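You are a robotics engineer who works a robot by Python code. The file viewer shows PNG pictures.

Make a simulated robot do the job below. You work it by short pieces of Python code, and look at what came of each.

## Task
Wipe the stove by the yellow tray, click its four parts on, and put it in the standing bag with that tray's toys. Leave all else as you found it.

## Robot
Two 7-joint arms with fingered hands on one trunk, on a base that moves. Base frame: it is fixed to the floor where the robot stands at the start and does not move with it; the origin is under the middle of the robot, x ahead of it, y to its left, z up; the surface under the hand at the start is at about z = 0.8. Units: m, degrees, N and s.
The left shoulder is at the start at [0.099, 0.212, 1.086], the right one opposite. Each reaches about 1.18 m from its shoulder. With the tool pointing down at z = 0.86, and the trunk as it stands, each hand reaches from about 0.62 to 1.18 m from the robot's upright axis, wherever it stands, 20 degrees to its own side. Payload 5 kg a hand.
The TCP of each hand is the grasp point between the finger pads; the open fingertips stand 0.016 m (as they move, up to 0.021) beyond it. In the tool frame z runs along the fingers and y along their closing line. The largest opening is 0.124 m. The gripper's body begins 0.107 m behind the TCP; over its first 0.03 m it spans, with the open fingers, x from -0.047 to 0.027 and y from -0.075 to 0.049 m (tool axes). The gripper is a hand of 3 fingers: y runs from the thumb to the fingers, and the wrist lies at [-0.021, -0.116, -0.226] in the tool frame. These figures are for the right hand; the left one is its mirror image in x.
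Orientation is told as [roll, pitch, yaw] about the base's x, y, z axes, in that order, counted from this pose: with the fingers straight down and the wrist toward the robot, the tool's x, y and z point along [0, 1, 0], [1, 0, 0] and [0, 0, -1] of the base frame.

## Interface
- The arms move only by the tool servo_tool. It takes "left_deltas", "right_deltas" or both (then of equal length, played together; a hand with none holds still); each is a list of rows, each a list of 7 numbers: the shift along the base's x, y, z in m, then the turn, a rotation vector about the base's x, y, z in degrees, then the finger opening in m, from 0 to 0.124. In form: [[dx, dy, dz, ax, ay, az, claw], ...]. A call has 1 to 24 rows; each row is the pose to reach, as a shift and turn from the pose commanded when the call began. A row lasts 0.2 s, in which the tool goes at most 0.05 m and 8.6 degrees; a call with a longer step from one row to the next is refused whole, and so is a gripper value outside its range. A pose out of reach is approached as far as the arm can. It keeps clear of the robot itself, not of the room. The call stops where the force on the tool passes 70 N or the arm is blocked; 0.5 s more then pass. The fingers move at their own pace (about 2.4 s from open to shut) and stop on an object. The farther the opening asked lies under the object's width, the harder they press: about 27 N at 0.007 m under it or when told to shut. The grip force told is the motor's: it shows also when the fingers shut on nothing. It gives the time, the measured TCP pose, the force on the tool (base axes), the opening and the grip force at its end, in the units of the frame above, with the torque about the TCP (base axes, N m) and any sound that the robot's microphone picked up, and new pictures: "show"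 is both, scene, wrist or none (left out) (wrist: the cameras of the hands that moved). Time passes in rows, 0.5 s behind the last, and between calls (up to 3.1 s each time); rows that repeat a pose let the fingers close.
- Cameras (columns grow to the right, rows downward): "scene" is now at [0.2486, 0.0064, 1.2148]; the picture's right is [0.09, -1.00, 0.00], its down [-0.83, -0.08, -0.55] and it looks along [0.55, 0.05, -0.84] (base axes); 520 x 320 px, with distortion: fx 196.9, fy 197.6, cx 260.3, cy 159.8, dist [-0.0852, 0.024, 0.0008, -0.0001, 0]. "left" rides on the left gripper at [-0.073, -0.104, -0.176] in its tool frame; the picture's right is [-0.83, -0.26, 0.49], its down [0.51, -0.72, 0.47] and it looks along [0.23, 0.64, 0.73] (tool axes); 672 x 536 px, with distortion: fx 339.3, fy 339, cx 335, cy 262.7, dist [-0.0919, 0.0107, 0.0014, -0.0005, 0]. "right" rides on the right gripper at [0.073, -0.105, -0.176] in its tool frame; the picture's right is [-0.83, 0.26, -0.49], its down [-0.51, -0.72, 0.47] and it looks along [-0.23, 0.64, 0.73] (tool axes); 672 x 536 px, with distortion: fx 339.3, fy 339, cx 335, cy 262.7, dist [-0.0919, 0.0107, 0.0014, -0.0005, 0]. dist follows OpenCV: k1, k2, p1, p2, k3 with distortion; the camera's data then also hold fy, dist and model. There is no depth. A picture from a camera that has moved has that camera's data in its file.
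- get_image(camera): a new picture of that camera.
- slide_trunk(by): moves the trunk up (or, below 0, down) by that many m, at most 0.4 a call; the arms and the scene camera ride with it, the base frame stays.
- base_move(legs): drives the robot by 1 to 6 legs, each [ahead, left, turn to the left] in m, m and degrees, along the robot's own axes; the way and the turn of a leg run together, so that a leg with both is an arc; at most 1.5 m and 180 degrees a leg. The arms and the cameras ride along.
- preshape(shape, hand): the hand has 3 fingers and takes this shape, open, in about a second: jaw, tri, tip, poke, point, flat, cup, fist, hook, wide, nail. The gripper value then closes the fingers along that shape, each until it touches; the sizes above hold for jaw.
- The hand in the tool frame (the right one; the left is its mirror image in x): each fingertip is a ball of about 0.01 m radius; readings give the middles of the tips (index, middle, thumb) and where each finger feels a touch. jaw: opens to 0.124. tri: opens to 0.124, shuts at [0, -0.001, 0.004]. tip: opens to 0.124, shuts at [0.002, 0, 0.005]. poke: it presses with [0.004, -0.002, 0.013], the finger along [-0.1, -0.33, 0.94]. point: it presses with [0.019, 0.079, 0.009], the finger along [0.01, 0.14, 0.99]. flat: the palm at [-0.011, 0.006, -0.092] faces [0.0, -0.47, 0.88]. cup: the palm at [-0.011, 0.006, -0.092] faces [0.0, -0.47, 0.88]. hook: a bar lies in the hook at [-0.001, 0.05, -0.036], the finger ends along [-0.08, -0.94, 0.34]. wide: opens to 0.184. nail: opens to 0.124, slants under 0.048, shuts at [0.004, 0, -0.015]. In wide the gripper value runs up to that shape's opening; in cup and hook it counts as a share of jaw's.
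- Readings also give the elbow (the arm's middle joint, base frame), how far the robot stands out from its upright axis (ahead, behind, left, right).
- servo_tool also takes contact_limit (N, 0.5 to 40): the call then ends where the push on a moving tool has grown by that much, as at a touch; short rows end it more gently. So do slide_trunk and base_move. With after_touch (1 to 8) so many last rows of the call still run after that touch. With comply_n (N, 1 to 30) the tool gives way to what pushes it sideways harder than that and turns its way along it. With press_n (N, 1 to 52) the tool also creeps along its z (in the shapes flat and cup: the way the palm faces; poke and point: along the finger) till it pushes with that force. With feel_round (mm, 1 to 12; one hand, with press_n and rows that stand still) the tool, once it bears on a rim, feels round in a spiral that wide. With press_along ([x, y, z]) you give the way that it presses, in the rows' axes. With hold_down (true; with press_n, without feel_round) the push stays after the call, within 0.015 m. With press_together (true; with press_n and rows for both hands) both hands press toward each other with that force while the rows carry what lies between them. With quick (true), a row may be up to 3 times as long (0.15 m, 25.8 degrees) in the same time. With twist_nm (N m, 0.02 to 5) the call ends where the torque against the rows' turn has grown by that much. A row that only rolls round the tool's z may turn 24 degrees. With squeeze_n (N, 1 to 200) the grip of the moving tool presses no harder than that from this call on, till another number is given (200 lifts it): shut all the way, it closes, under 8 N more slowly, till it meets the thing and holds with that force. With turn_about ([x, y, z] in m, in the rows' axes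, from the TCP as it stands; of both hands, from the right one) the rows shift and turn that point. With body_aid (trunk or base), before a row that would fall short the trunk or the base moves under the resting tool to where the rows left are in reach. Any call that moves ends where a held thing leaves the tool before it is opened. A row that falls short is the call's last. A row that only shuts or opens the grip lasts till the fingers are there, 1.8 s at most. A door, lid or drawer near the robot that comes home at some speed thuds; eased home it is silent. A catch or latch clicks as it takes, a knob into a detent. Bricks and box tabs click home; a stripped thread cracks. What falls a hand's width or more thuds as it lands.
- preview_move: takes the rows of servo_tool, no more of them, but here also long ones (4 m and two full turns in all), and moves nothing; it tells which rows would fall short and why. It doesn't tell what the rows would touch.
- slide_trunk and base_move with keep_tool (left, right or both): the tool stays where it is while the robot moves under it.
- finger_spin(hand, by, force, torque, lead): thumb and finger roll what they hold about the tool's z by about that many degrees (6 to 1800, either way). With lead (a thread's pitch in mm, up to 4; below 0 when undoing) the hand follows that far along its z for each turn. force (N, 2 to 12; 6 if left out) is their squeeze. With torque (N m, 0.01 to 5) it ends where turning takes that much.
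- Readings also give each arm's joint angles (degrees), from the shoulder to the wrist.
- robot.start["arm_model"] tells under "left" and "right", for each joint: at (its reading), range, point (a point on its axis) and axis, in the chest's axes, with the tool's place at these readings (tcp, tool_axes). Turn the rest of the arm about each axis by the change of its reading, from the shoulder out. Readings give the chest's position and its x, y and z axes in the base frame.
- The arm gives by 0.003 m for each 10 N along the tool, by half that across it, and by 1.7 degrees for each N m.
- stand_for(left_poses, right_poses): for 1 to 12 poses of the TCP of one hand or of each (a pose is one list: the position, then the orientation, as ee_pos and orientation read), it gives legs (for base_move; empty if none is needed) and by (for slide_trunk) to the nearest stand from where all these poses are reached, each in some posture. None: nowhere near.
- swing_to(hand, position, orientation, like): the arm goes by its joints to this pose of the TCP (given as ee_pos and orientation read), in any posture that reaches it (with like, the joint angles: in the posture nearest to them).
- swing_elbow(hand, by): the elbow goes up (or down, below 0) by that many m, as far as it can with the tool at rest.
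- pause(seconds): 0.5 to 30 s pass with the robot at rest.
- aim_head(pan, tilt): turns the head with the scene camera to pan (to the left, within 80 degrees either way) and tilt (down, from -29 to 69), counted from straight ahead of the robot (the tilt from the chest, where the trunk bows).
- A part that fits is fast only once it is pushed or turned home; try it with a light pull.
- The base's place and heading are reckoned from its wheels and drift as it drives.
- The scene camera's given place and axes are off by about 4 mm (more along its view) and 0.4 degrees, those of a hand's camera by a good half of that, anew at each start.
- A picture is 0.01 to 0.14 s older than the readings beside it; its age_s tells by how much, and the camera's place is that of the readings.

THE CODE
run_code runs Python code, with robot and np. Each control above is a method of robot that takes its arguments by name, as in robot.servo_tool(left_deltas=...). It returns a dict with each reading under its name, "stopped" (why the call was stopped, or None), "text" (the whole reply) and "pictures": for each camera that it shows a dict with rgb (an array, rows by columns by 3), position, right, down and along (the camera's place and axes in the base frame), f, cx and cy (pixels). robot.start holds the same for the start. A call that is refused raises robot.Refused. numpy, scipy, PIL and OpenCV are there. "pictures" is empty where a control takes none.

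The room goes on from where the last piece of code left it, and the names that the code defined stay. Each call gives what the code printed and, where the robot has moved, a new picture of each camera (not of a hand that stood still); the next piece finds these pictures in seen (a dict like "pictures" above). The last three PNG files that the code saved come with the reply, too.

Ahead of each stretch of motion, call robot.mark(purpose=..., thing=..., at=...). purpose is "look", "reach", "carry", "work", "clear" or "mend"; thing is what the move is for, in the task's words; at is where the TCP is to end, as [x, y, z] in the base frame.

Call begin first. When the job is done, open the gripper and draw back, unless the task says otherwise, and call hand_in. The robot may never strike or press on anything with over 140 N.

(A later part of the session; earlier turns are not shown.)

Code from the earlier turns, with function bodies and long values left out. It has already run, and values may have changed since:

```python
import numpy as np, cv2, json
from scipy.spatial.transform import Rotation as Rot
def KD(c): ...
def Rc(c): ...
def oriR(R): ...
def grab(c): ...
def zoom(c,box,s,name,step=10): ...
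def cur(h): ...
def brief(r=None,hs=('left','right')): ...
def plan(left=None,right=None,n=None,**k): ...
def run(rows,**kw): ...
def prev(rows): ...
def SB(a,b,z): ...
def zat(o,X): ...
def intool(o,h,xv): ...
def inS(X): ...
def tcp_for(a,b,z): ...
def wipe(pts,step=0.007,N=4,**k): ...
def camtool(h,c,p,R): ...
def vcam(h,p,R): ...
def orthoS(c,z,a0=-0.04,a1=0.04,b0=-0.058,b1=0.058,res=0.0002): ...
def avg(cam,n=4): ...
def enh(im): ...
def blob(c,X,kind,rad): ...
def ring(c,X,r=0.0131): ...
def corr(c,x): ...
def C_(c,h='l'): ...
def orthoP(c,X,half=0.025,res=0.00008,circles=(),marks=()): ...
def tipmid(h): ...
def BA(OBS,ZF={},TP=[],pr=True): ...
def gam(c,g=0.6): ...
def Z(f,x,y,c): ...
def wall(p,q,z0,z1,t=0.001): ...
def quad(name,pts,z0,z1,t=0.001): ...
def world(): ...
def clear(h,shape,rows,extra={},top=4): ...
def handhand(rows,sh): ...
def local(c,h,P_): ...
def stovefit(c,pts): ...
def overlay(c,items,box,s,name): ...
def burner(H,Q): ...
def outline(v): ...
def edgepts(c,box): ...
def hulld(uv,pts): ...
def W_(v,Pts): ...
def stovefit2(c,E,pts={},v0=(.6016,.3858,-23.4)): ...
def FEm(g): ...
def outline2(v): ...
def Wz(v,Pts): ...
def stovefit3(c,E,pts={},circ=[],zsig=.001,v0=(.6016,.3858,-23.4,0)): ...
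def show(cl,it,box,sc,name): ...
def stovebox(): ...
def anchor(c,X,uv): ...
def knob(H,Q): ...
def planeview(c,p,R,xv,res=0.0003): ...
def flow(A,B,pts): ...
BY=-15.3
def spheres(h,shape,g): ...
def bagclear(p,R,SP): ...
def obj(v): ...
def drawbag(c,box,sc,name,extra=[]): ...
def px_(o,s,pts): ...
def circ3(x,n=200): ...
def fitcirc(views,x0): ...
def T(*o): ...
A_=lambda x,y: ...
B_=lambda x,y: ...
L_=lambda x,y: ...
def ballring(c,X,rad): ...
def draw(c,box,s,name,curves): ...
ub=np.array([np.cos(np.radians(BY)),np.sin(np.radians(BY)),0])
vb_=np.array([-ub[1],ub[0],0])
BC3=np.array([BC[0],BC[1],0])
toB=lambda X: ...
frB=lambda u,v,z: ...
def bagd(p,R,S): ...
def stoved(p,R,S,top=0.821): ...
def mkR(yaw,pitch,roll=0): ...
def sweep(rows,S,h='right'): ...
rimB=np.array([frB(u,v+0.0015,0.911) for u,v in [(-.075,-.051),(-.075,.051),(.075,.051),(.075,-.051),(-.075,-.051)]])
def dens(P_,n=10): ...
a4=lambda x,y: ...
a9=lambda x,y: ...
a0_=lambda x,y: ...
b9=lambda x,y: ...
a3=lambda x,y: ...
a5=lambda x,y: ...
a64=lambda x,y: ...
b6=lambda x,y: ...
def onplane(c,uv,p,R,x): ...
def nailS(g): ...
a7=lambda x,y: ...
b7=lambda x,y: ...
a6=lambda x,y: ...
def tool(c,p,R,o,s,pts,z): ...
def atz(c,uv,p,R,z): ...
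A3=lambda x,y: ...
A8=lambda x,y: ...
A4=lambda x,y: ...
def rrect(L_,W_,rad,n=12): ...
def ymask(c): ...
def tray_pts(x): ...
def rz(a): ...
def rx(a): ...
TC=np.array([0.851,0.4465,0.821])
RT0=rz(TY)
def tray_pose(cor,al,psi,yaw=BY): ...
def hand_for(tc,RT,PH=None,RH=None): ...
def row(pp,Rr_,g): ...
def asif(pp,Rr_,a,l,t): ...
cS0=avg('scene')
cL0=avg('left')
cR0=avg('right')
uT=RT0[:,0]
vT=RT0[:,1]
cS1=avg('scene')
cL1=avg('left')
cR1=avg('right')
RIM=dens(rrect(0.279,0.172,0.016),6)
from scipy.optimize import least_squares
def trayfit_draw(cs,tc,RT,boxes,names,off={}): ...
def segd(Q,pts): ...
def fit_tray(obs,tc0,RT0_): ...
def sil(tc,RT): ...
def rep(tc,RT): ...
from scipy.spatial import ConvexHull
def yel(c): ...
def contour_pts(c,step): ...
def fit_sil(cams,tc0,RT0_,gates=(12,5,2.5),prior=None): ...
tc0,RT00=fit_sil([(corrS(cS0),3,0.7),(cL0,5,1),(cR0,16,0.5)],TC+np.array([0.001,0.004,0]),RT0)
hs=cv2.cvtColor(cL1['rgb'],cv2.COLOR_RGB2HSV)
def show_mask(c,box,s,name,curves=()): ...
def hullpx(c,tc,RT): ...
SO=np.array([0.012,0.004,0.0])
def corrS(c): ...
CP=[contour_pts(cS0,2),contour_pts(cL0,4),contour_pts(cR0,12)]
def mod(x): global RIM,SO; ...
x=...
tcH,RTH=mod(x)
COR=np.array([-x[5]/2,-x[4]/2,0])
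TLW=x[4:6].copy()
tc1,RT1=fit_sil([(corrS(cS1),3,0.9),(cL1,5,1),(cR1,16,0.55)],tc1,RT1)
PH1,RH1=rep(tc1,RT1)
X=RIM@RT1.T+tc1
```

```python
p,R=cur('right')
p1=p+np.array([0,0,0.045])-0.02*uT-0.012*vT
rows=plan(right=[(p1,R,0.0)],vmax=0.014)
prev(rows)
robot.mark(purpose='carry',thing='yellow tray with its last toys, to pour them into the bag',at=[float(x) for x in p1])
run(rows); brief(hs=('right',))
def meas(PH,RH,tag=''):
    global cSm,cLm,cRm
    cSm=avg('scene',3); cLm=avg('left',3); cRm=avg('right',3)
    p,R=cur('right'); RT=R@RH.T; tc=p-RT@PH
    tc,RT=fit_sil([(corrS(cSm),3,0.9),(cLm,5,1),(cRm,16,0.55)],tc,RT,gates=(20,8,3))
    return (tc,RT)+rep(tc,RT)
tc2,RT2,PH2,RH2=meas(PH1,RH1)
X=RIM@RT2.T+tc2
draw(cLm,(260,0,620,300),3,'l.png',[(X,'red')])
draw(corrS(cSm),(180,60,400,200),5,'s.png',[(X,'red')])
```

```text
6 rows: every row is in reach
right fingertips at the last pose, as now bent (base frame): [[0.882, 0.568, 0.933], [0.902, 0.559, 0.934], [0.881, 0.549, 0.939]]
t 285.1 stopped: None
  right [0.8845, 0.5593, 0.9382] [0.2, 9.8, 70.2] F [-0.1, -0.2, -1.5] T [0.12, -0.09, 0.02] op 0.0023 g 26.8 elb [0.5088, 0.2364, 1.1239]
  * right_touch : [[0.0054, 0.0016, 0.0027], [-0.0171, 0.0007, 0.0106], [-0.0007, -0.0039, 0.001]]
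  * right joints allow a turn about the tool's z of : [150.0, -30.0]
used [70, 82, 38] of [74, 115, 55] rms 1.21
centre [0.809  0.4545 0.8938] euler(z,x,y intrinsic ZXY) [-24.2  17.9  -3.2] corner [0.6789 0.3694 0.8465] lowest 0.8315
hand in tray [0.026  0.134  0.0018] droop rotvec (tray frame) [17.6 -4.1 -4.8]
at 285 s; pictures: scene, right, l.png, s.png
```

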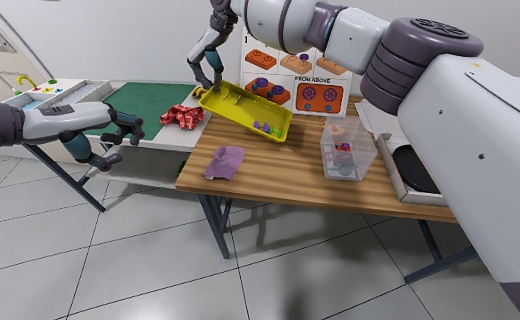

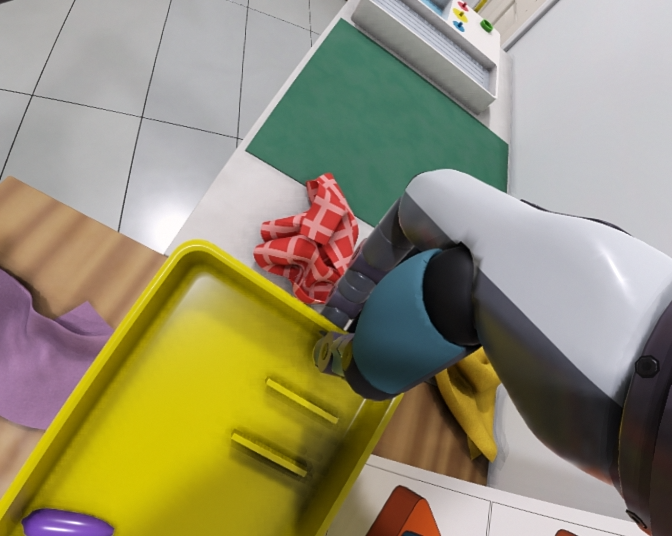

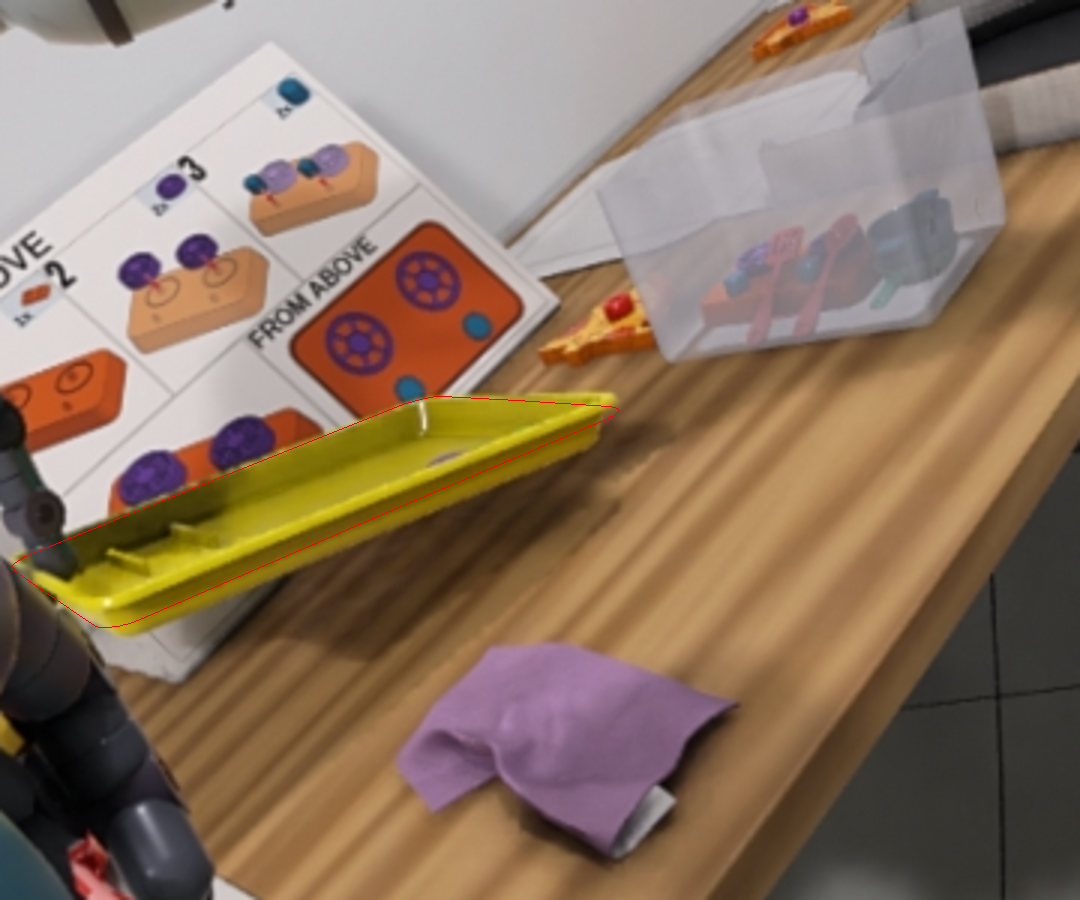

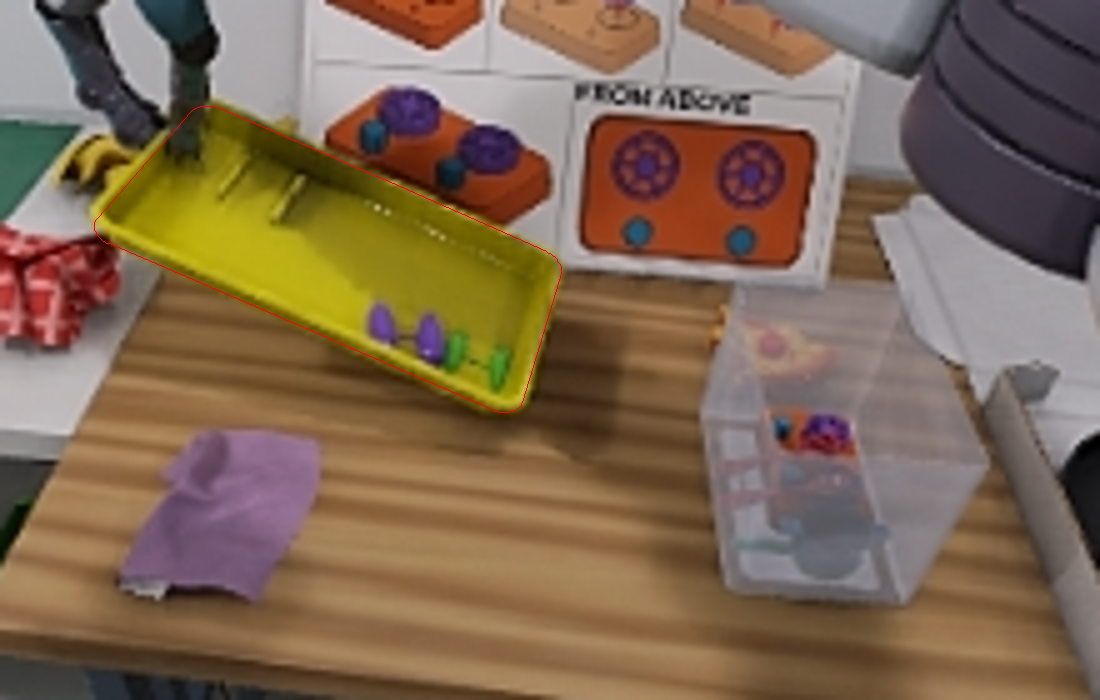

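```python
PHc=PH1.copy(); RHc=rx(-0.7)@RH1
L_,W_=TLW
def trayS():
    r=dens(rrect(L_,W_,0.016),8); b=dens(rrect(L_-0.024,W_-0.024,0.008),8)+[0,0,-0.021]
    def fill(P,d=0.004):
        return np.vstack([np.linspace(P[i],P[i+1],max(2,int(np.linalg.norm(P[i+1]-P[i])/d)+2))[:-1] for i in range(len(P)-1)])
    r=fill(rrect(L_,W_,0.016,5)); b=fill(rrect(L_-0.024,W_-0.024,0.008,5))+[0,0,-0.021]
    g=np.array([[a,c,-0.021] for a in np.arange(-W_/2+0.014,W_/2-0.013,0.005) for c in np.arange(-L_/2+0.014,L_/2-0.013,0.005)])
    return np.vstack([r,r+[0,0,-0.004],b,g])
TS=trayS()
def tray_bag(tc,RT):
    X=TS@RT.T+tc; u=(X-BC3)@ub; v=(X-BC3)@vb_; z=X[:,2]
    du=0.075-np.abs(u); dv=0.051-np.abs(v-0.0015)
    h=np.where((du>0)&(dv>0),np.minimum(du,dv),np.hypot(np.minimum(du,0),np.minimum(dv,0)))
    d=np.hypot(h,np.maximum(z-0.912,0)); i=d.argmin()
    return d[i],np.array([u[i],v[i],z[i]])
sa,sb=np.array([0.845,0.08,0.8]),np.array([0.965,0.48,0.8]); se=(sb-sa)/np.linalg.norm(sb-sa); sn=np.array([-se[1],se[0],0])
def tray_sheet(tc,RT):
    X=TS@RT.T+tc; return ((X-sa)@sn).min()
def tray_now(PH=None,RH=None):
    p,R=cur('right'); RT=R@(RHc if RH is None else RH).T; return p-RT@(PHc if PH is None else PH),RT
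def check(rows,PH=None,RH=None,every=1):
    p,R=cur('right'); PH=PHc if PH is None else PH; RH=RHc if RH is None else RH
    for i,r in enumerate(rows['right_deltas']):
        if i%every and i<len(rows['right_deltas'])-1: continue
        pp=p+r[:3]; RR=Rot.from_rotvec(r[3:6],degrees=True).as_matrix()@R
        RT=RR@RH.T; tc=pp-RT@PH; d,w=tray_bag(tc,RT)
        print(i,'hand',pp.round(3),np.round(oriR(RR),0),'corner',np.round(toB(tc+RT@COR),3),'tilt %.0f'%np.degrees(np.arccos(RT[2,2])),'bag %.3f'%d,w.round(3),'sheet %.3f'%tray_sheet(tc,RT),'low %.3f'%(TS@RT.T+tc)[:,2].min())
def wp(cor,al,psi,yaw=BY,PH=None,RH=None):
    return (*hand_for(*tray_pose(cor,al,psi,yaw),PHc if PH is None else PH,RHc if RH is None else RH),0.0)
tc,RT=tray_now(); print(np.round(toB(tc+RT@COR),3),Rot.from_matrix(rz(-BY)@RT).as_euler('XZY',degrees=True).round(1))
way=[wp(frB(0.012,0.125,0.935),21,6),wp(frB(0.002,0.06,0.96),28,20),wp(frB(0,0.008,0.95),40,32)]
rows=plan(right=way,vmax=0.02,wmax=4)
check(rows); prev(rows)
rows2=plan(right=way+[wp(frB(0,-0.005,0.885),60,42),wp(frB(0,0.008,0.862),78,45),wp(frB(0,0.01,0.862),100,45)],vmax=0.045,wmax=8)
check(rows2); prev(rows2)
```

```text
[0.006 0.168 0.856] [17.3 -7.6 -3.3]
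0 hand [0.88  0.559 0.948] [ 0.  9. 71.] corner [0.007 0.164 0.864] tilt 17 bag 0.103 [0.086 0.154 0.865] sheet 0.047 low 0.848
1 hand [0.872 0.559 0.966] [-0.  9. 74.] corner [0.009 0.157 0.879] tilt 18 bag 0.099 [0.085 0.151 0.881] sheet 0.055 low 0.864
2 hand [0.862 0.558 0.984] [-0.  8. 76.] corner [0.01  0.15  0.894] tilt 19 bag 0.095 [0.078 0.147 0.895] sheet 0.063 low 0.878
3 hand [0.852 0.557 1.   ] [-1.  8. 78.] corner [0.011 0.143 0.907] tilt 19 bag 0.090 [0.075 0.143 0.909] sheet 0.066 low 0.892
4 hand [0.841 0.556 1.016] [-1.  7. 80.] corner [0.012 0.136 0.919] tilt 20 bag 0.084 [0.028 0.136 0.92 ] sheet 0.066 low 0.904
5 hand [0.829 0.555 1.029] [-1.  6. 83.] corner [0.012 0.129 0.93 ] tilt 21 bag 0.080 [0.028 0.13  0.93 ] sheet 0.067 low 0.915
6 hand [0.817 0.553 1.042] [-2.  6. 85.] corner [0.012 0.122 0.937] tilt 21 bag 0.076 [0.028 0.124 0.938] sheet 0.069 low 0.923
7 hand [0.804 0.549 1.053] [-3.  5. 87.] corner [0.01  0.115 0.943] tilt 23 bag 0.072 [0.026 0.118 0.94 ] sheet 0.071 low 0.929
8 hand [0.789 0.543 1.063] [-4.  4. 89.] corner [0.009 0.105 0.947] tilt 24 bag 0.065 [0.018 0.109 0.945] sheet 0.075 low 0.934
9 hand [0.773 0.536 1.073] [-5.  3. 90.] corner [0.007 0.094 0.951] tilt 25 bag 0.059 [0.016 0.099 0.949] sheet 0.078 low 0.939
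10 hand [0.757 0.527 1.082] [-6.  2. 92.] corner [0.005 0.082 0.954] tilt 26 bag 0.053 [0.014 0.087 0.952] sheet 0.082 low 0.943
11 hand [0.741 0.518 1.09 ] [-8.  2. 94.] corner [0.003 0.071 0.957] tilt 27 bag 0.050 [0.012 0.076 0.956] sheet 0.086 low 0.946
12 hand [0.726 0.509 1.098] [-9.  1. 96.] corner [0.002 0.06  0.96 ] tilt 28 bag 0.048 [0.011 0.066 0.959] sheet 0.089 low 0.950
13 hand [0.712 0.499 1.106] [-11.  -0.  98.] corner [0.001 0.052 0.958] tilt 30 bag 0.045 [0.012 0.078 0.949] sheet 0.092 low 0.949
14 hand [0.698 0.489 1.113] [-12.  -2. 100.] corner [-0.     0.044  0.957] tilt 32 bag 0.041 [0.01  0.07  0.949] sheet 0.096 low 0.949
15 hand [0.684 0.478 1.119] [-14.  -3. 101.] corner [-0.001  0.035  0.955] tilt 34 bag 0.038 [0.006 0.062 0.948] sheet 0.099 low 0.948
16 hand [0.67  0.466 1.125] [-16.  -4. 103.] corner [-0.001  0.027  0.954] tilt 36 bag 0.036 [0.005 0.054 0.948] sheet 0.101 low 0.948
17 hand [0.656 0.453 1.131] [-18.  -5. 105.] corner [-0.     0.018  0.952] tilt 38 bag 0.036 [0.005 0.046 0.947] sheet 0.104 low 0.947
18 hand [0.646 0.443 1.135] [-19.  -6. 106.] corner [-0.     0.011  0.951] tilt 39 bag 0.037 [0.005 0.039 0.947] sheet 0.106 low 0.947
19 hand [0.641 0.439 1.137] [-20.  -7. 107.] corner [0.    0.008 0.95 ] tilt 40 bag 0.038 [0.004 0.036 0.946] sheet 0.107 low 0.946
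20 rows: every row is in reach
right fingertips at the last pose, as now bent (base frame): [[0.635, 0.446, 1.134], [0.655, 0.449, 1.14], [0.645, 0.43, 1.133]]
0 hand [0.875 0.559 0.959] [-0.  9. 73.] corner [0.008 0.16  0.874] tilt 18 bag 0.100 [0.084 0.152 0.875] sheet 0.052 low 0.858
1 hand [0.854 0.558 0.998] [-1.  8. 78.] corner [0.011 0.144 0.905] tilt 19 bag 0.091 [0.075 0.143 0.907] sheet 0.066 low 0.890
2 hand [0.829 0.555 1.03 ] [-1.  6. 83.] corner [0.012 0.128 0.93 ] tilt 21 bag 0.079 [0.028 0.13  0.931] sheet 0.067 low 0.916
3 hand [0.799 0.548 1.056] [-3.  5. 87.] corner [0.01  0.112 0.944] tilt 23 bag 0.070 [0.026 0.116 0.941] sheet 0.072 low 0.931
4 hand [0.765 0.531 1.078] [-6.  3. 91.] corner [0.005 0.088 0.953] tilt 25 bag 0.056 [0.015 0.093 0.951] sheet 0.080 low 0.941
5 hand [0.73  0.511 1.096] [-8.  1. 96.] corner [0.002 0.063 0.959] tilt 28 bag 0.049 [0.011 0.068 0.958] sheet 0.088 low 0.949
6 hand [0.697 0.489 1.115] [-12.  -2.  99.] corner [-0.     0.043  0.959] tilt 32 bag 0.043 [0.01  0.07  0.951] sheet 0.096 low 0.951
7 hand [0.666 0.462 1.131] [-16.  -5. 103.] corner [-0.001  0.023  0.958] tilt 36 bag 0.040 [0.005 0.051 0.952] sheet 0.102 low 0.952
8 hand [0.637 0.435 1.137] [-21.  -7. 107.] corner [-0.     0.007  0.946] tilt 41 bag 0.036 [0.004 0.035 0.943] sheet 0.108 low 0.943
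9 hand [0.609 0.407 1.133] [-27. -11. 110.] corner [-0.003 -0.001  0.921] tilt 48 bag 0.024 [-0.01   0.035  0.929] sheet 0.116 low 0.921
10 hand [0.584 0.38  1.127] [-33. -15. 114.] corner [-0.003 -0.005  0.898] tilt 55 bag 0.017 [-0.024  0.038  0.922] sheet 0.122 low 0.901
11 hand [0.564 0.353 1.125] [-40. -19. 118.] corner [-0.001 -0.004  0.882] tilt 62 bag 0.015 [-0.03   0.039  0.918] sheet 0.125 low 0.886
12 hand [0.55  0.327 1.126] [-47. -23. 121.] corner [-0.002  0.001  0.87 ] tilt 69 bag 0.012 [-0.04   0.041  0.916] sheet 0.129 low 0.875
13 hand [0.538 0.301 1.127] [-54. -28. 124.] corner [-0.001  0.007  0.863] tilt 77 bag 0.012 [-0.039  0.041  0.915] sheet 0.130 low 0.868
14 hand [0.527 0.271 1.128] [-61. -32. 128.] corner [-0.002  0.011  0.858] tilt 84 bag 0.013 [-0.066  0.021  0.922] sheet 0.131 low 0.864
15 hand [0.517 0.237 1.129] [-68. -36. 132.] corner [-0.002  0.012  0.857] tilt 92 bag 0.013 [-0.067  0.01   0.922] sheet 0.131 low 0.864
16 hand [0.511 0.21  1.129] [-74. -39. 136.] corner [-0.001  0.011  0.86 ] tilt 97 bag 0.015 [-0.063  0.003  0.921] sheet 0.130 low 0.867
17 hand [0.509 0.197 1.129] [-77. -41. 138.] corner [-0.     0.01   0.862] tilt 100 bag 0.017 [ 0.062 -0.001  0.923] sheet 0.129 low 0.869
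18 rows: every row is in reach
right fingertips at the last pose, as now bent (base frame): [[0.502, 0.206, 1.131], [0.517, 0.2, 1.145], [0.517, 0.195, 1.123]]
at 285 s; pictures: scene
```

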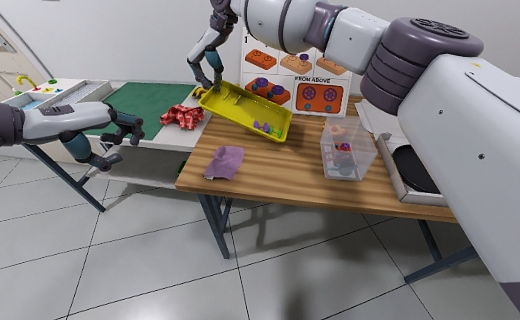

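```python
robot.mark(purpose='carry',thing='yellow tray with its last toys, to pour them into the bag',at=[float(x) for x in way[-1][0]])
run(rows); brief(hs=('right',))
cSm=avg('scene',3); cLm=avg('left',3); cRm=avg('right',3)
tc,RT=tray_now(); X=RIM@RT.T+tc
draw(cLm,(280,0,672,220),3,'l.png',[(X,'red'),(rimB,'cyan')])
draw(corrS(cSm),(160,0,420,200),4,'s.png',[(X,'red'),(rimB,'cyan')])
draw(cRm,(0,0,672,536),1,'r.png',[(X,'red')])
```

```text
t 289.6 stopped: None
  right [0.6403, 0.4393, 1.1361] [-19.9, -6.5, 106.7] F [0.4, 0.5, -1.1] T [0.08, 0.03, -0.01] op 0.0024 g 27.3 elb [0.3797, -0.0051, 1.1228]
  * right_touch : [[0.0062, 0.0022, 0.0026], [-0.0135, 0.0025, 0.0095], [-0.0023, -0.0035, 0.0011]]
  * right joints allow a turn about the tool's z of : [210.0, -130.0]
at 290 s; pictures: scene, right, l.png, s.png, r.png
```

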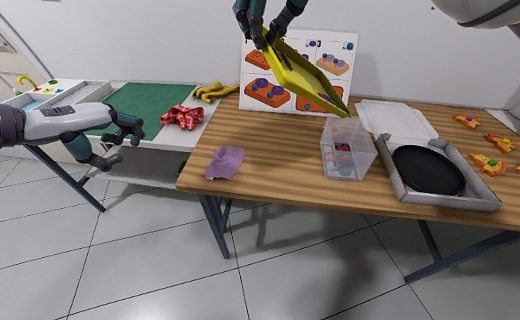

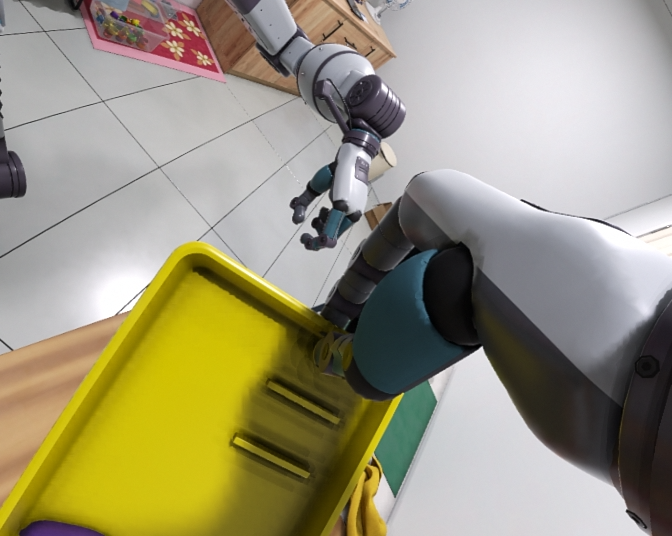

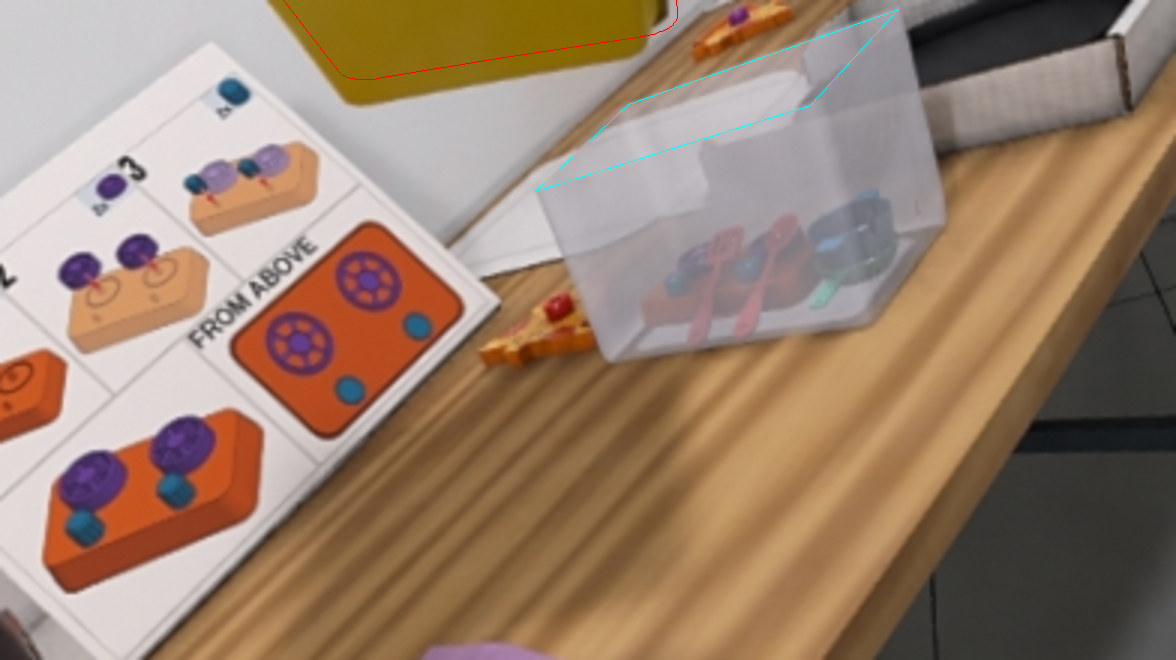

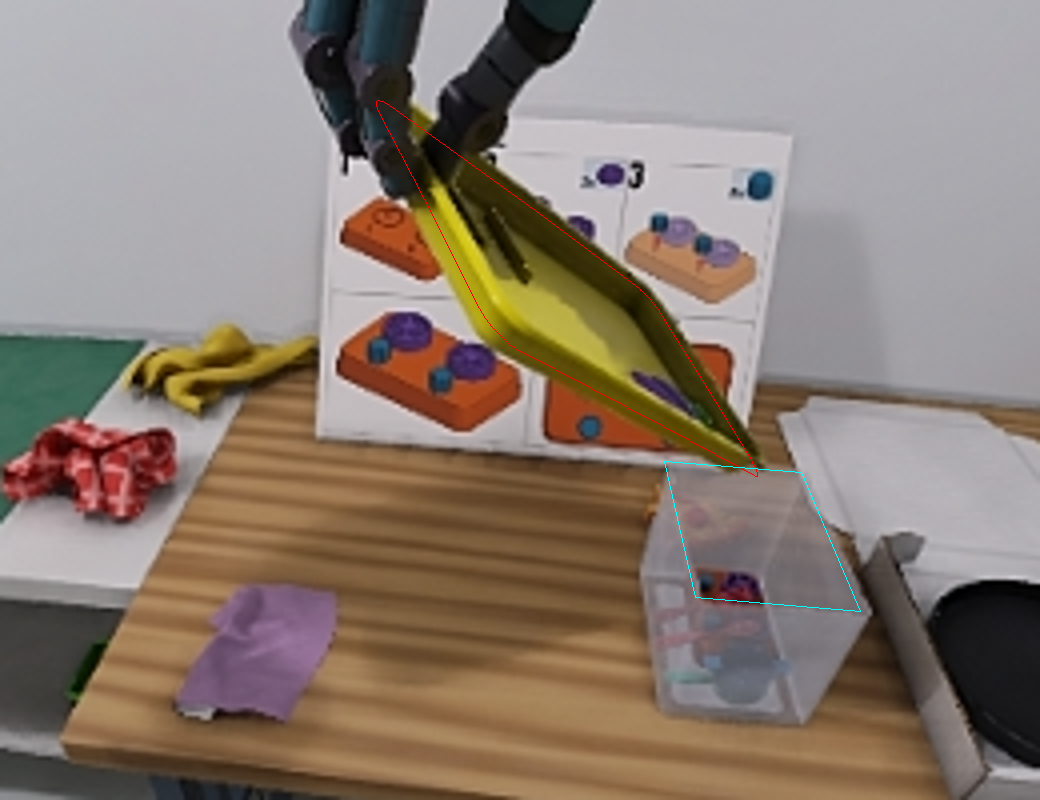

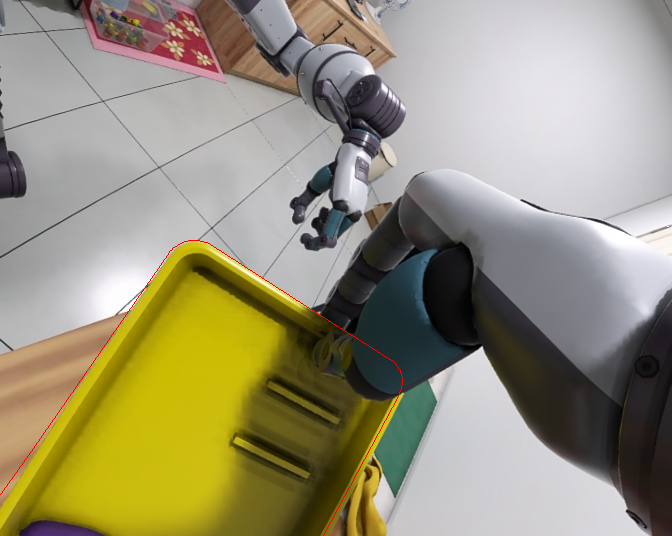

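```python
BOT=dens(rrect(L_-0.024,W_-0.024,0.008),4)+[0,0,-0.021]
tc,RT=tray_now()
d=dict(cSm); d['rgb']=gam(cSm,0.7)['rgb'] if isinstance(gam(cSm,0.7),dict) else gam(cSm,0.7)
zoom(d,(290,70,390,190),9,'s.png')
draw(cLm,(340,0,560,90),5,'l.png',[(RIM@RT.T+tc,'red'),(BOT@RT.T+tc,'blue'),(rimB,'cyan')])
draw(cRm,(0,220,440,536),2,'r.png',[(RIM@RT.T+tc,'red')])
```

```text
at 290 s; pictures: s.png, l.png, r.png
```

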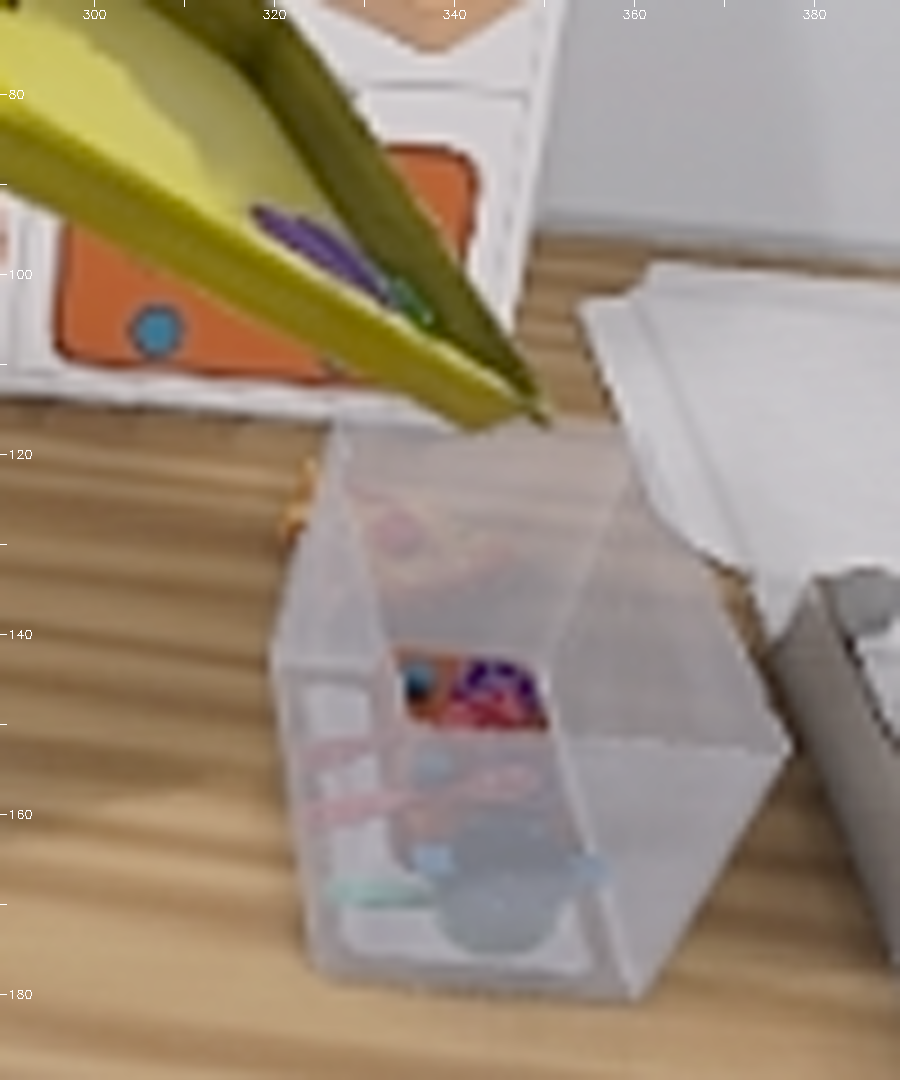

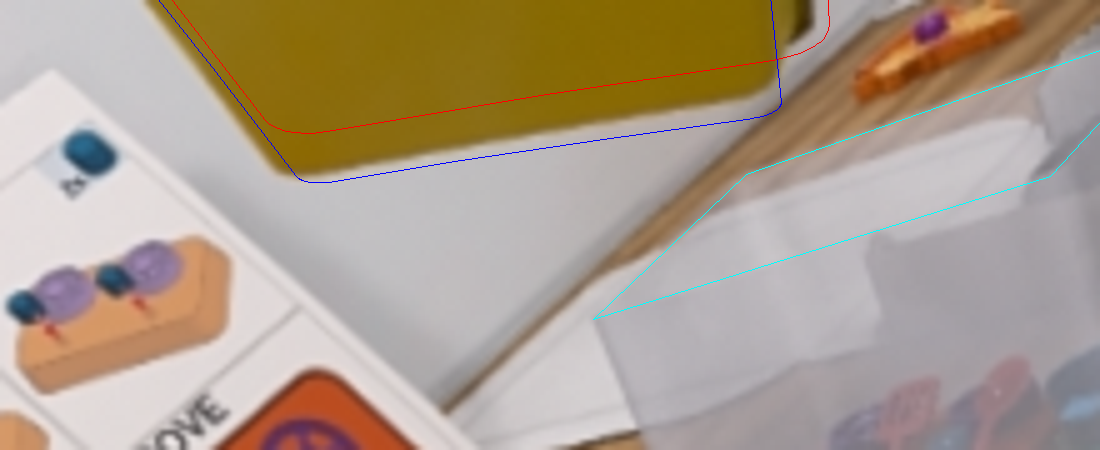

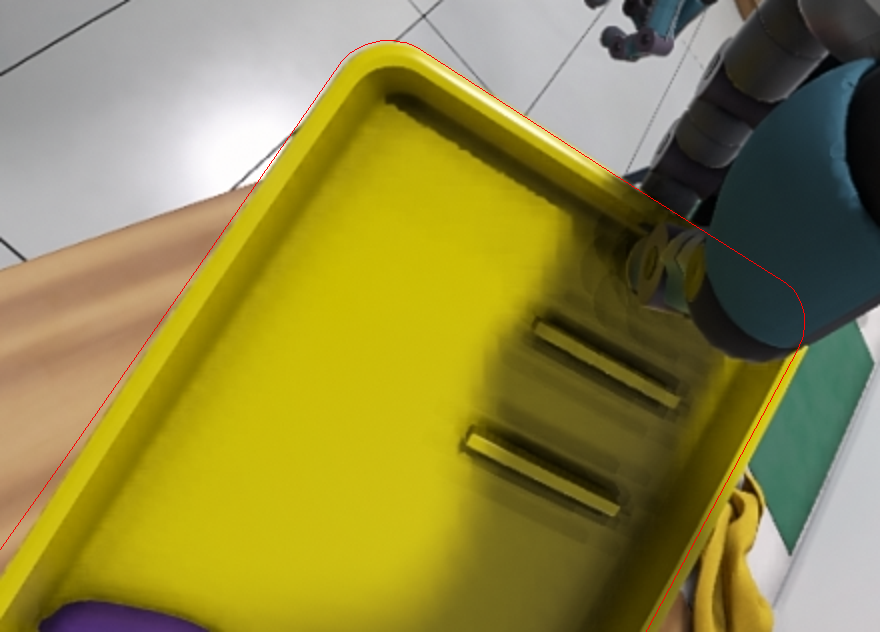

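```python
def yel(c):
    hsv=cv2.cvtColor(c['rgb'],cv2.COLOR_RGB2HSV).astype(float)
    return ((hsv[...,0]>=24)&(hsv[...,0]<=34)&(hsv[...,1]>130)&(hsv[...,2]>30))|((hsv[...,0]>=21)&(hsv[...,0]<=34)&(hsv[...,1]>205)&(hsv[...,2]>30))
def hullpx(c,tc,RT):
    X=np.vstack([RIM,RIM+[0,0,-0.002],BOT+[0,0,0.001]])@RT.T+tc; Y=(X-np.array(c['position']))@Rc(c)
    ok=Y[:,2]>0.03; n=Y[ok,:2]/Y[ok,2:]
    h=ConvexHull(n).vertices; P=n[np.r_[h,h[0]]]
    P=np.vstack([np.linspace(P[i],P[i+1],max(2,int(np.linalg.norm(P[i+1]-P[i])/0.04)+2))[:-1] for i in range(len(P)-1)]+[P[-1:]])
    P=P[np.hypot(*P.T)<1.7]
    K,D=KD(c); return cv2.projectPoints(np.c_[P,np.ones(len(P))].reshape(-1,1,3),np.zeros(3),np.zeros(3),K,D)[0].reshape(-1,2)
tc,RT=tray_now()
for nm,cams in [('hand cams',[(cLm,4,1),(cRm,12,0.7)]),('with raw scene',[(cSm,4,0.7),(cLm,4,1),(cRm,12,0.7)]),('with shifted scene',[(corrS(cSm),4,0.7),(cLm,4,1),(cRm,12,0.7)])]:
    t_,R_=fit_sil(cams,tc,RT,gates=(12,5,2.5)); print(nm,np.round(toB(t_+R_@COR),4),Rot.from_matrix(rz(-BY)@R_).as_euler('XZY',degrees=True).round(1)); PH_,RH_=rep(t_,R_)
    if nm=='hand cams': tc3,RT3,PH3,RH3=t_,R_,PH_,RH_
tc,RT=tc3,RT3
show_mask(cLm,(340,0,560,90),5,'l.png',[(RIM@RT.T+tc,'red'),(BOT@RT.T+tc,'green'),(rimB,'cyan')])
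show_mask(cRm,(0,220,440,536),2,'r.png',[(RIM@RT.T+tc,'red')])
show_mask(cSm,(240,10,390,190),6,'s.png',[(RIM@RT.T+tc,'red'),(BOT@RT.T+tc,'green'),(rimB,'cyan')])
```

```text
used [36, 44] of [38, 94] rms 0.62
hand cams [0.0045 0.0031 0.9583] [38.8 32.7  1. ]
centre [0.6645 0.3286 1.0588] euler(z,x,y intrinsic ZXY) [ 24.2  31.8 -22.4] corner [0.6353 0.2042 0.9583] lowest 0.9543
hand in tray [ 0.0242  0.135  -0.0022] droop rotvec (tray frame) [16.1 -0.2 -2.5]
used [51, 36, 38] of [62, 38, 94] rms 0.72
with raw scene [0.0046 0.0026 0.9588] [40.2 32.4  2.6]
centre [0.6649 0.3268 1.0608] euler(z,x,y intrinsic ZXY) [ 24.4  33.  -21.8] corner [0.6353 0.2037 0.9588] lowest 0.9551
hand in tray [ 0.0231  0.1354 -0.0074] droop rotvec (tray frame) [17.4  0.6 -2.6]
used [53, 36, 43] of [62, 38, 94] rms 0.7
with shifted scene [0.0049 0.0027 0.9587] [39.5 32.6  2.1]
centre [0.6647 0.3276 1.0598] euler(z,x,y intrinsic ZXY) [ 24.4  32.4 -21.9] corner [0.6356 0.2037 0.9587] lowest 0.9548
hand in tray [ 0.0239  0.1353 -0.0047] droop rotvec (tray frame) [16.8  0.4 -2.4]
at 290 s; pictures: l.png, r.png, s.png
```

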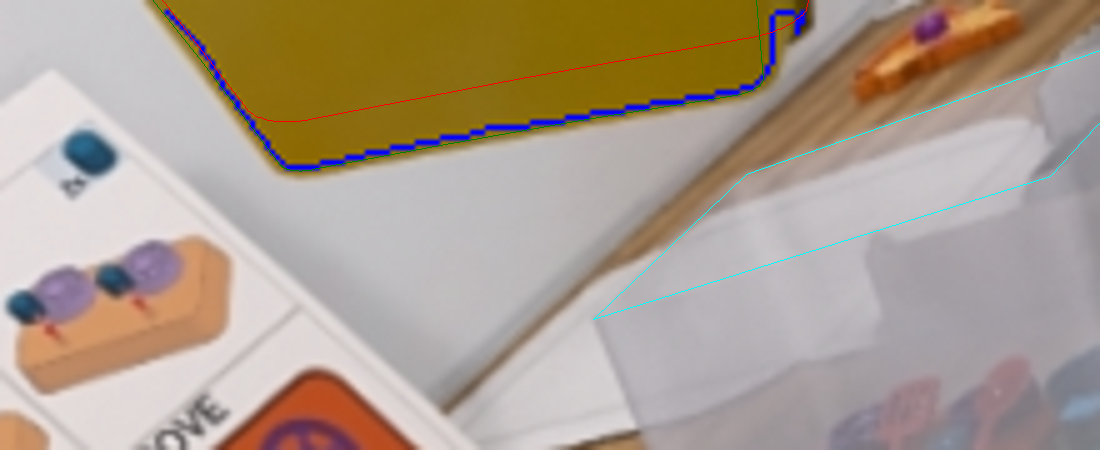

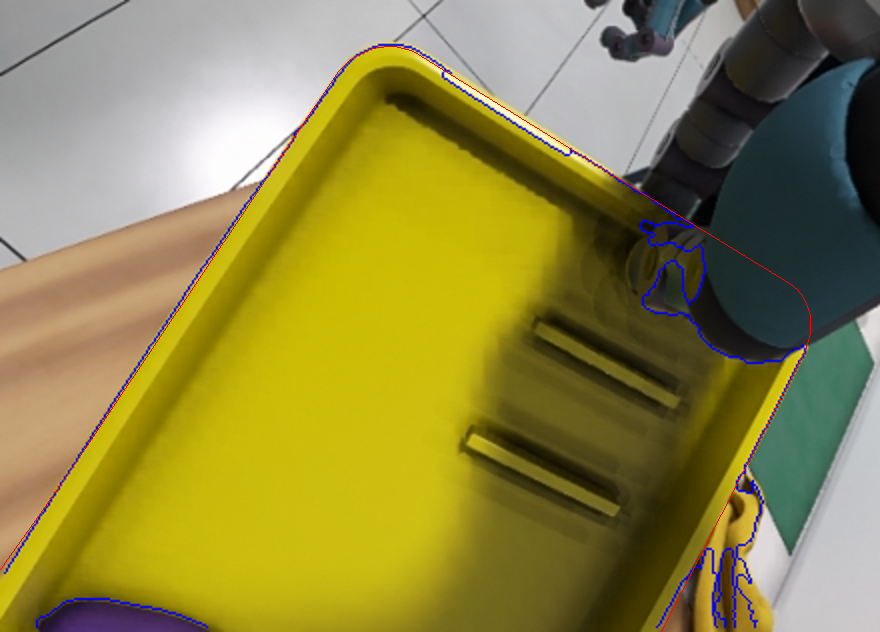

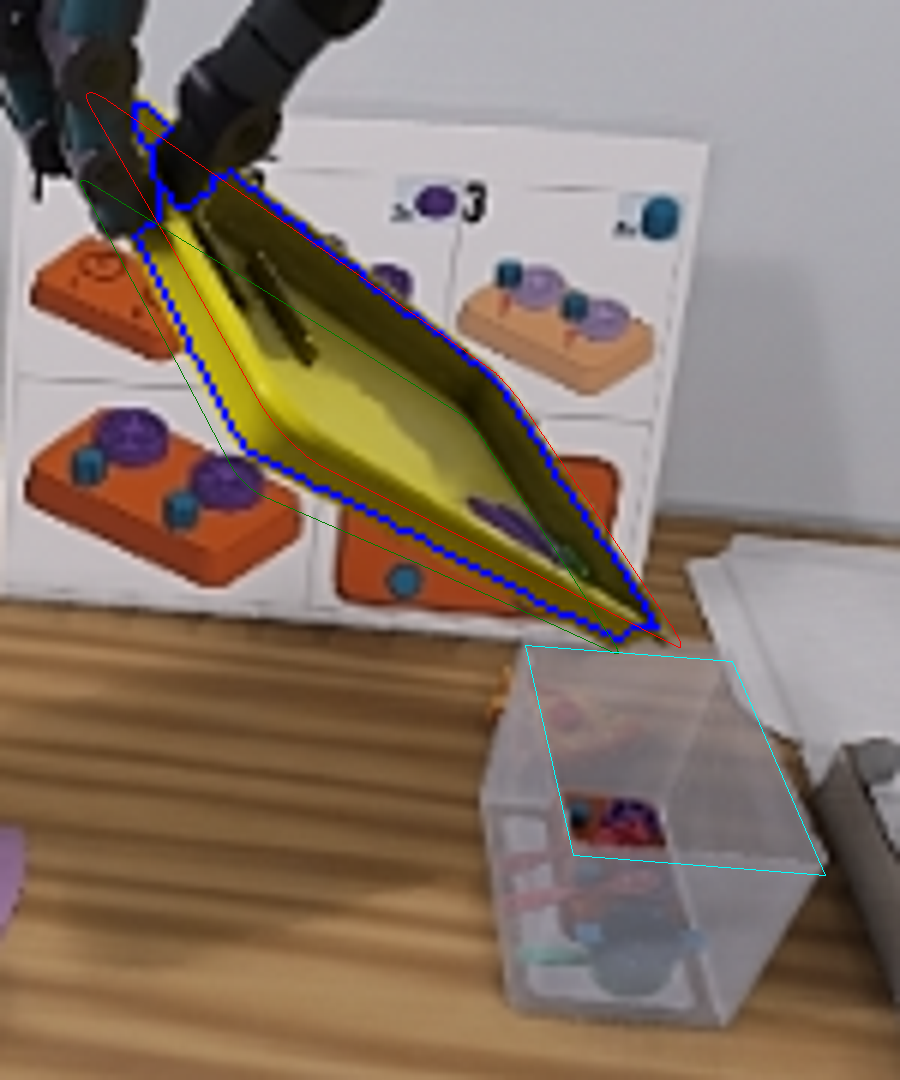

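```python
PHc,RHc=PH3,RH3
way=[wp(frB(0.001,-0.004,0.915),52,39),wp(frB(0,-0.002,0.878),66,44)]
rows=plan(right=way,vmax=0.018,wmax=4)
check(rows); prev(rows)
robot.mark(purpose='work',thing="pour the tray's last toys into the bag",at=[float(x) for x in way[-1][0]])
run(rows); brief(hs=('right',))
cSm=avg('scene',3); cLm=avg('left',3); cRm=avg('right',3)
tc,RT=tray_now()
tc4,RT4=fit_sil([(cLm,4,1),(cRm,12,0.7)],tc,RT,gates=(12,5,2.5)); print(np.round(toB(tc4+RT4@COR),4),Rot.from_matrix(rz(-BY)@RT4).as_euler('XZY',degrees=True).round(1),tray_bag(tc4,RT4)); PH4,RH4=rep(tc4,RT4)
draw(cLm,(400,0,640,140),5,'l.png',[(RIM@RT4.T+tc4,'red'),(BOT@RT4.T+tc4,'green'),(rimB,'cyan')])
zoom(cSm,(280,40,420,190),7,'s.png')
```

```text
0 hand [0.634 0.434 1.136] [-21.  -8. 107.] corner [0.004 0.002 0.953] tilt 40 bag 0.043 [0.007 0.03  0.949] sheet 0.106 low 0.949
1 hand [0.622 0.423 1.136] [-24. -10. 109.] corner [ 0.002 -0.     0.942] tilt 43 bag 0.037 [0.009 0.029 0.94 ] sheet 0.109 low 0.940
2 hand [0.611 0.412 1.136] [-27. -11. 110.] corner [ 0.001 -0.002  0.932] tilt 46 bag 0.032 [0.014 0.03  0.934] sheet 0.113 low 0.931
3 hand [0.6   0.401 1.136] [-30. -13. 111.] corner [ 0.001 -0.003  0.923] tilt 49 bag 0.028 [0.015 0.031 0.931] sheet 0.116 low 0.924
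4 hand [0.59  0.389 1.135] [-33. -15. 113.] corner [ 0.001 -0.004  0.914] tilt 52 bag 0.025 [0.011 0.033 0.927] sheet 0.118 low 0.917
5 hand [0.579 0.377 1.134] [-36. -17. 114.] corner [ 0.    -0.004  0.905] tilt 56 bag 0.022 [-0.017  0.035  0.925] sheet 0.121 low 0.908
6 hand [0.57  0.365 1.132] [-39. -19. 116.] corner [-0.    -0.004  0.896] tilt 59 bag 0.019 [-0.019  0.036  0.921] sheet 0.124 low 0.899
7 hand [0.56  0.353 1.129] [-42. -21. 118.] corner [-0.    -0.003  0.887] tilt 62 bag 0.017 [-0.029  0.038  0.921] sheet 0.126 low 0.891
8 hand [0.554 0.343 1.127] [-44. -22. 119.] corner [-0.    -0.002  0.881] tilt 65 bag 0.015 [-0.033  0.039  0.918] sheet 0.127 low 0.885
9 hand [0.551 0.339 1.126] [-45. -23. 120.] corner [-0.    -0.002  0.878] tilt 66 bag 0.015 [0.038 0.039 0.918] sheet 0.128 low 0.882
10 rows: every row is in reach
right fingertips at the last pose, as now bent (base frame): [[0.545, 0.346, 1.124], [0.561, 0.348, 1.137], [0.558, 0.331, 1.122]]
t 292.1 stopped: None
  right [0.5509, 0.34, 1.1261] [-45.6, -22.6, 119.5] F [-0.1, -0.1, -1.4] T [0.05, 0.08, -0.01] op 0.0024 g 27.3 elb [0.2094, -0.1032, 0.9973]
  * right_touch : [[0.0061, 0.0025, 0.0024], [-0.013, 0.0012, 0.0067], [-0.0023, -0.0044, 0.0009]]
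  * right joints allow a turn about the tool's z of : [60.0, -130.0]
used [38, 49] of [44, 70] rms 0.57
[-0.0017 -0.0048  0.8802] [64.7 43.4 -0.5] (np.float64(0.01737011465639745), array([-0.0319,  0.0365,  0.9188]))
centre [0.6114 0.2722 1.0241] euler(z,x,y intrinsic ZXY) [ 50.4  41.  -56. ] corner [0.6273 0.1982 0.8802] lowest 0.8849
hand in tray [ 0.0226  0.1347 -0.0014] droop rotvec (tray frame) [15.3  0.6 -2.9]
at 292 s; pictures: scene, right, l.png, s.png
```

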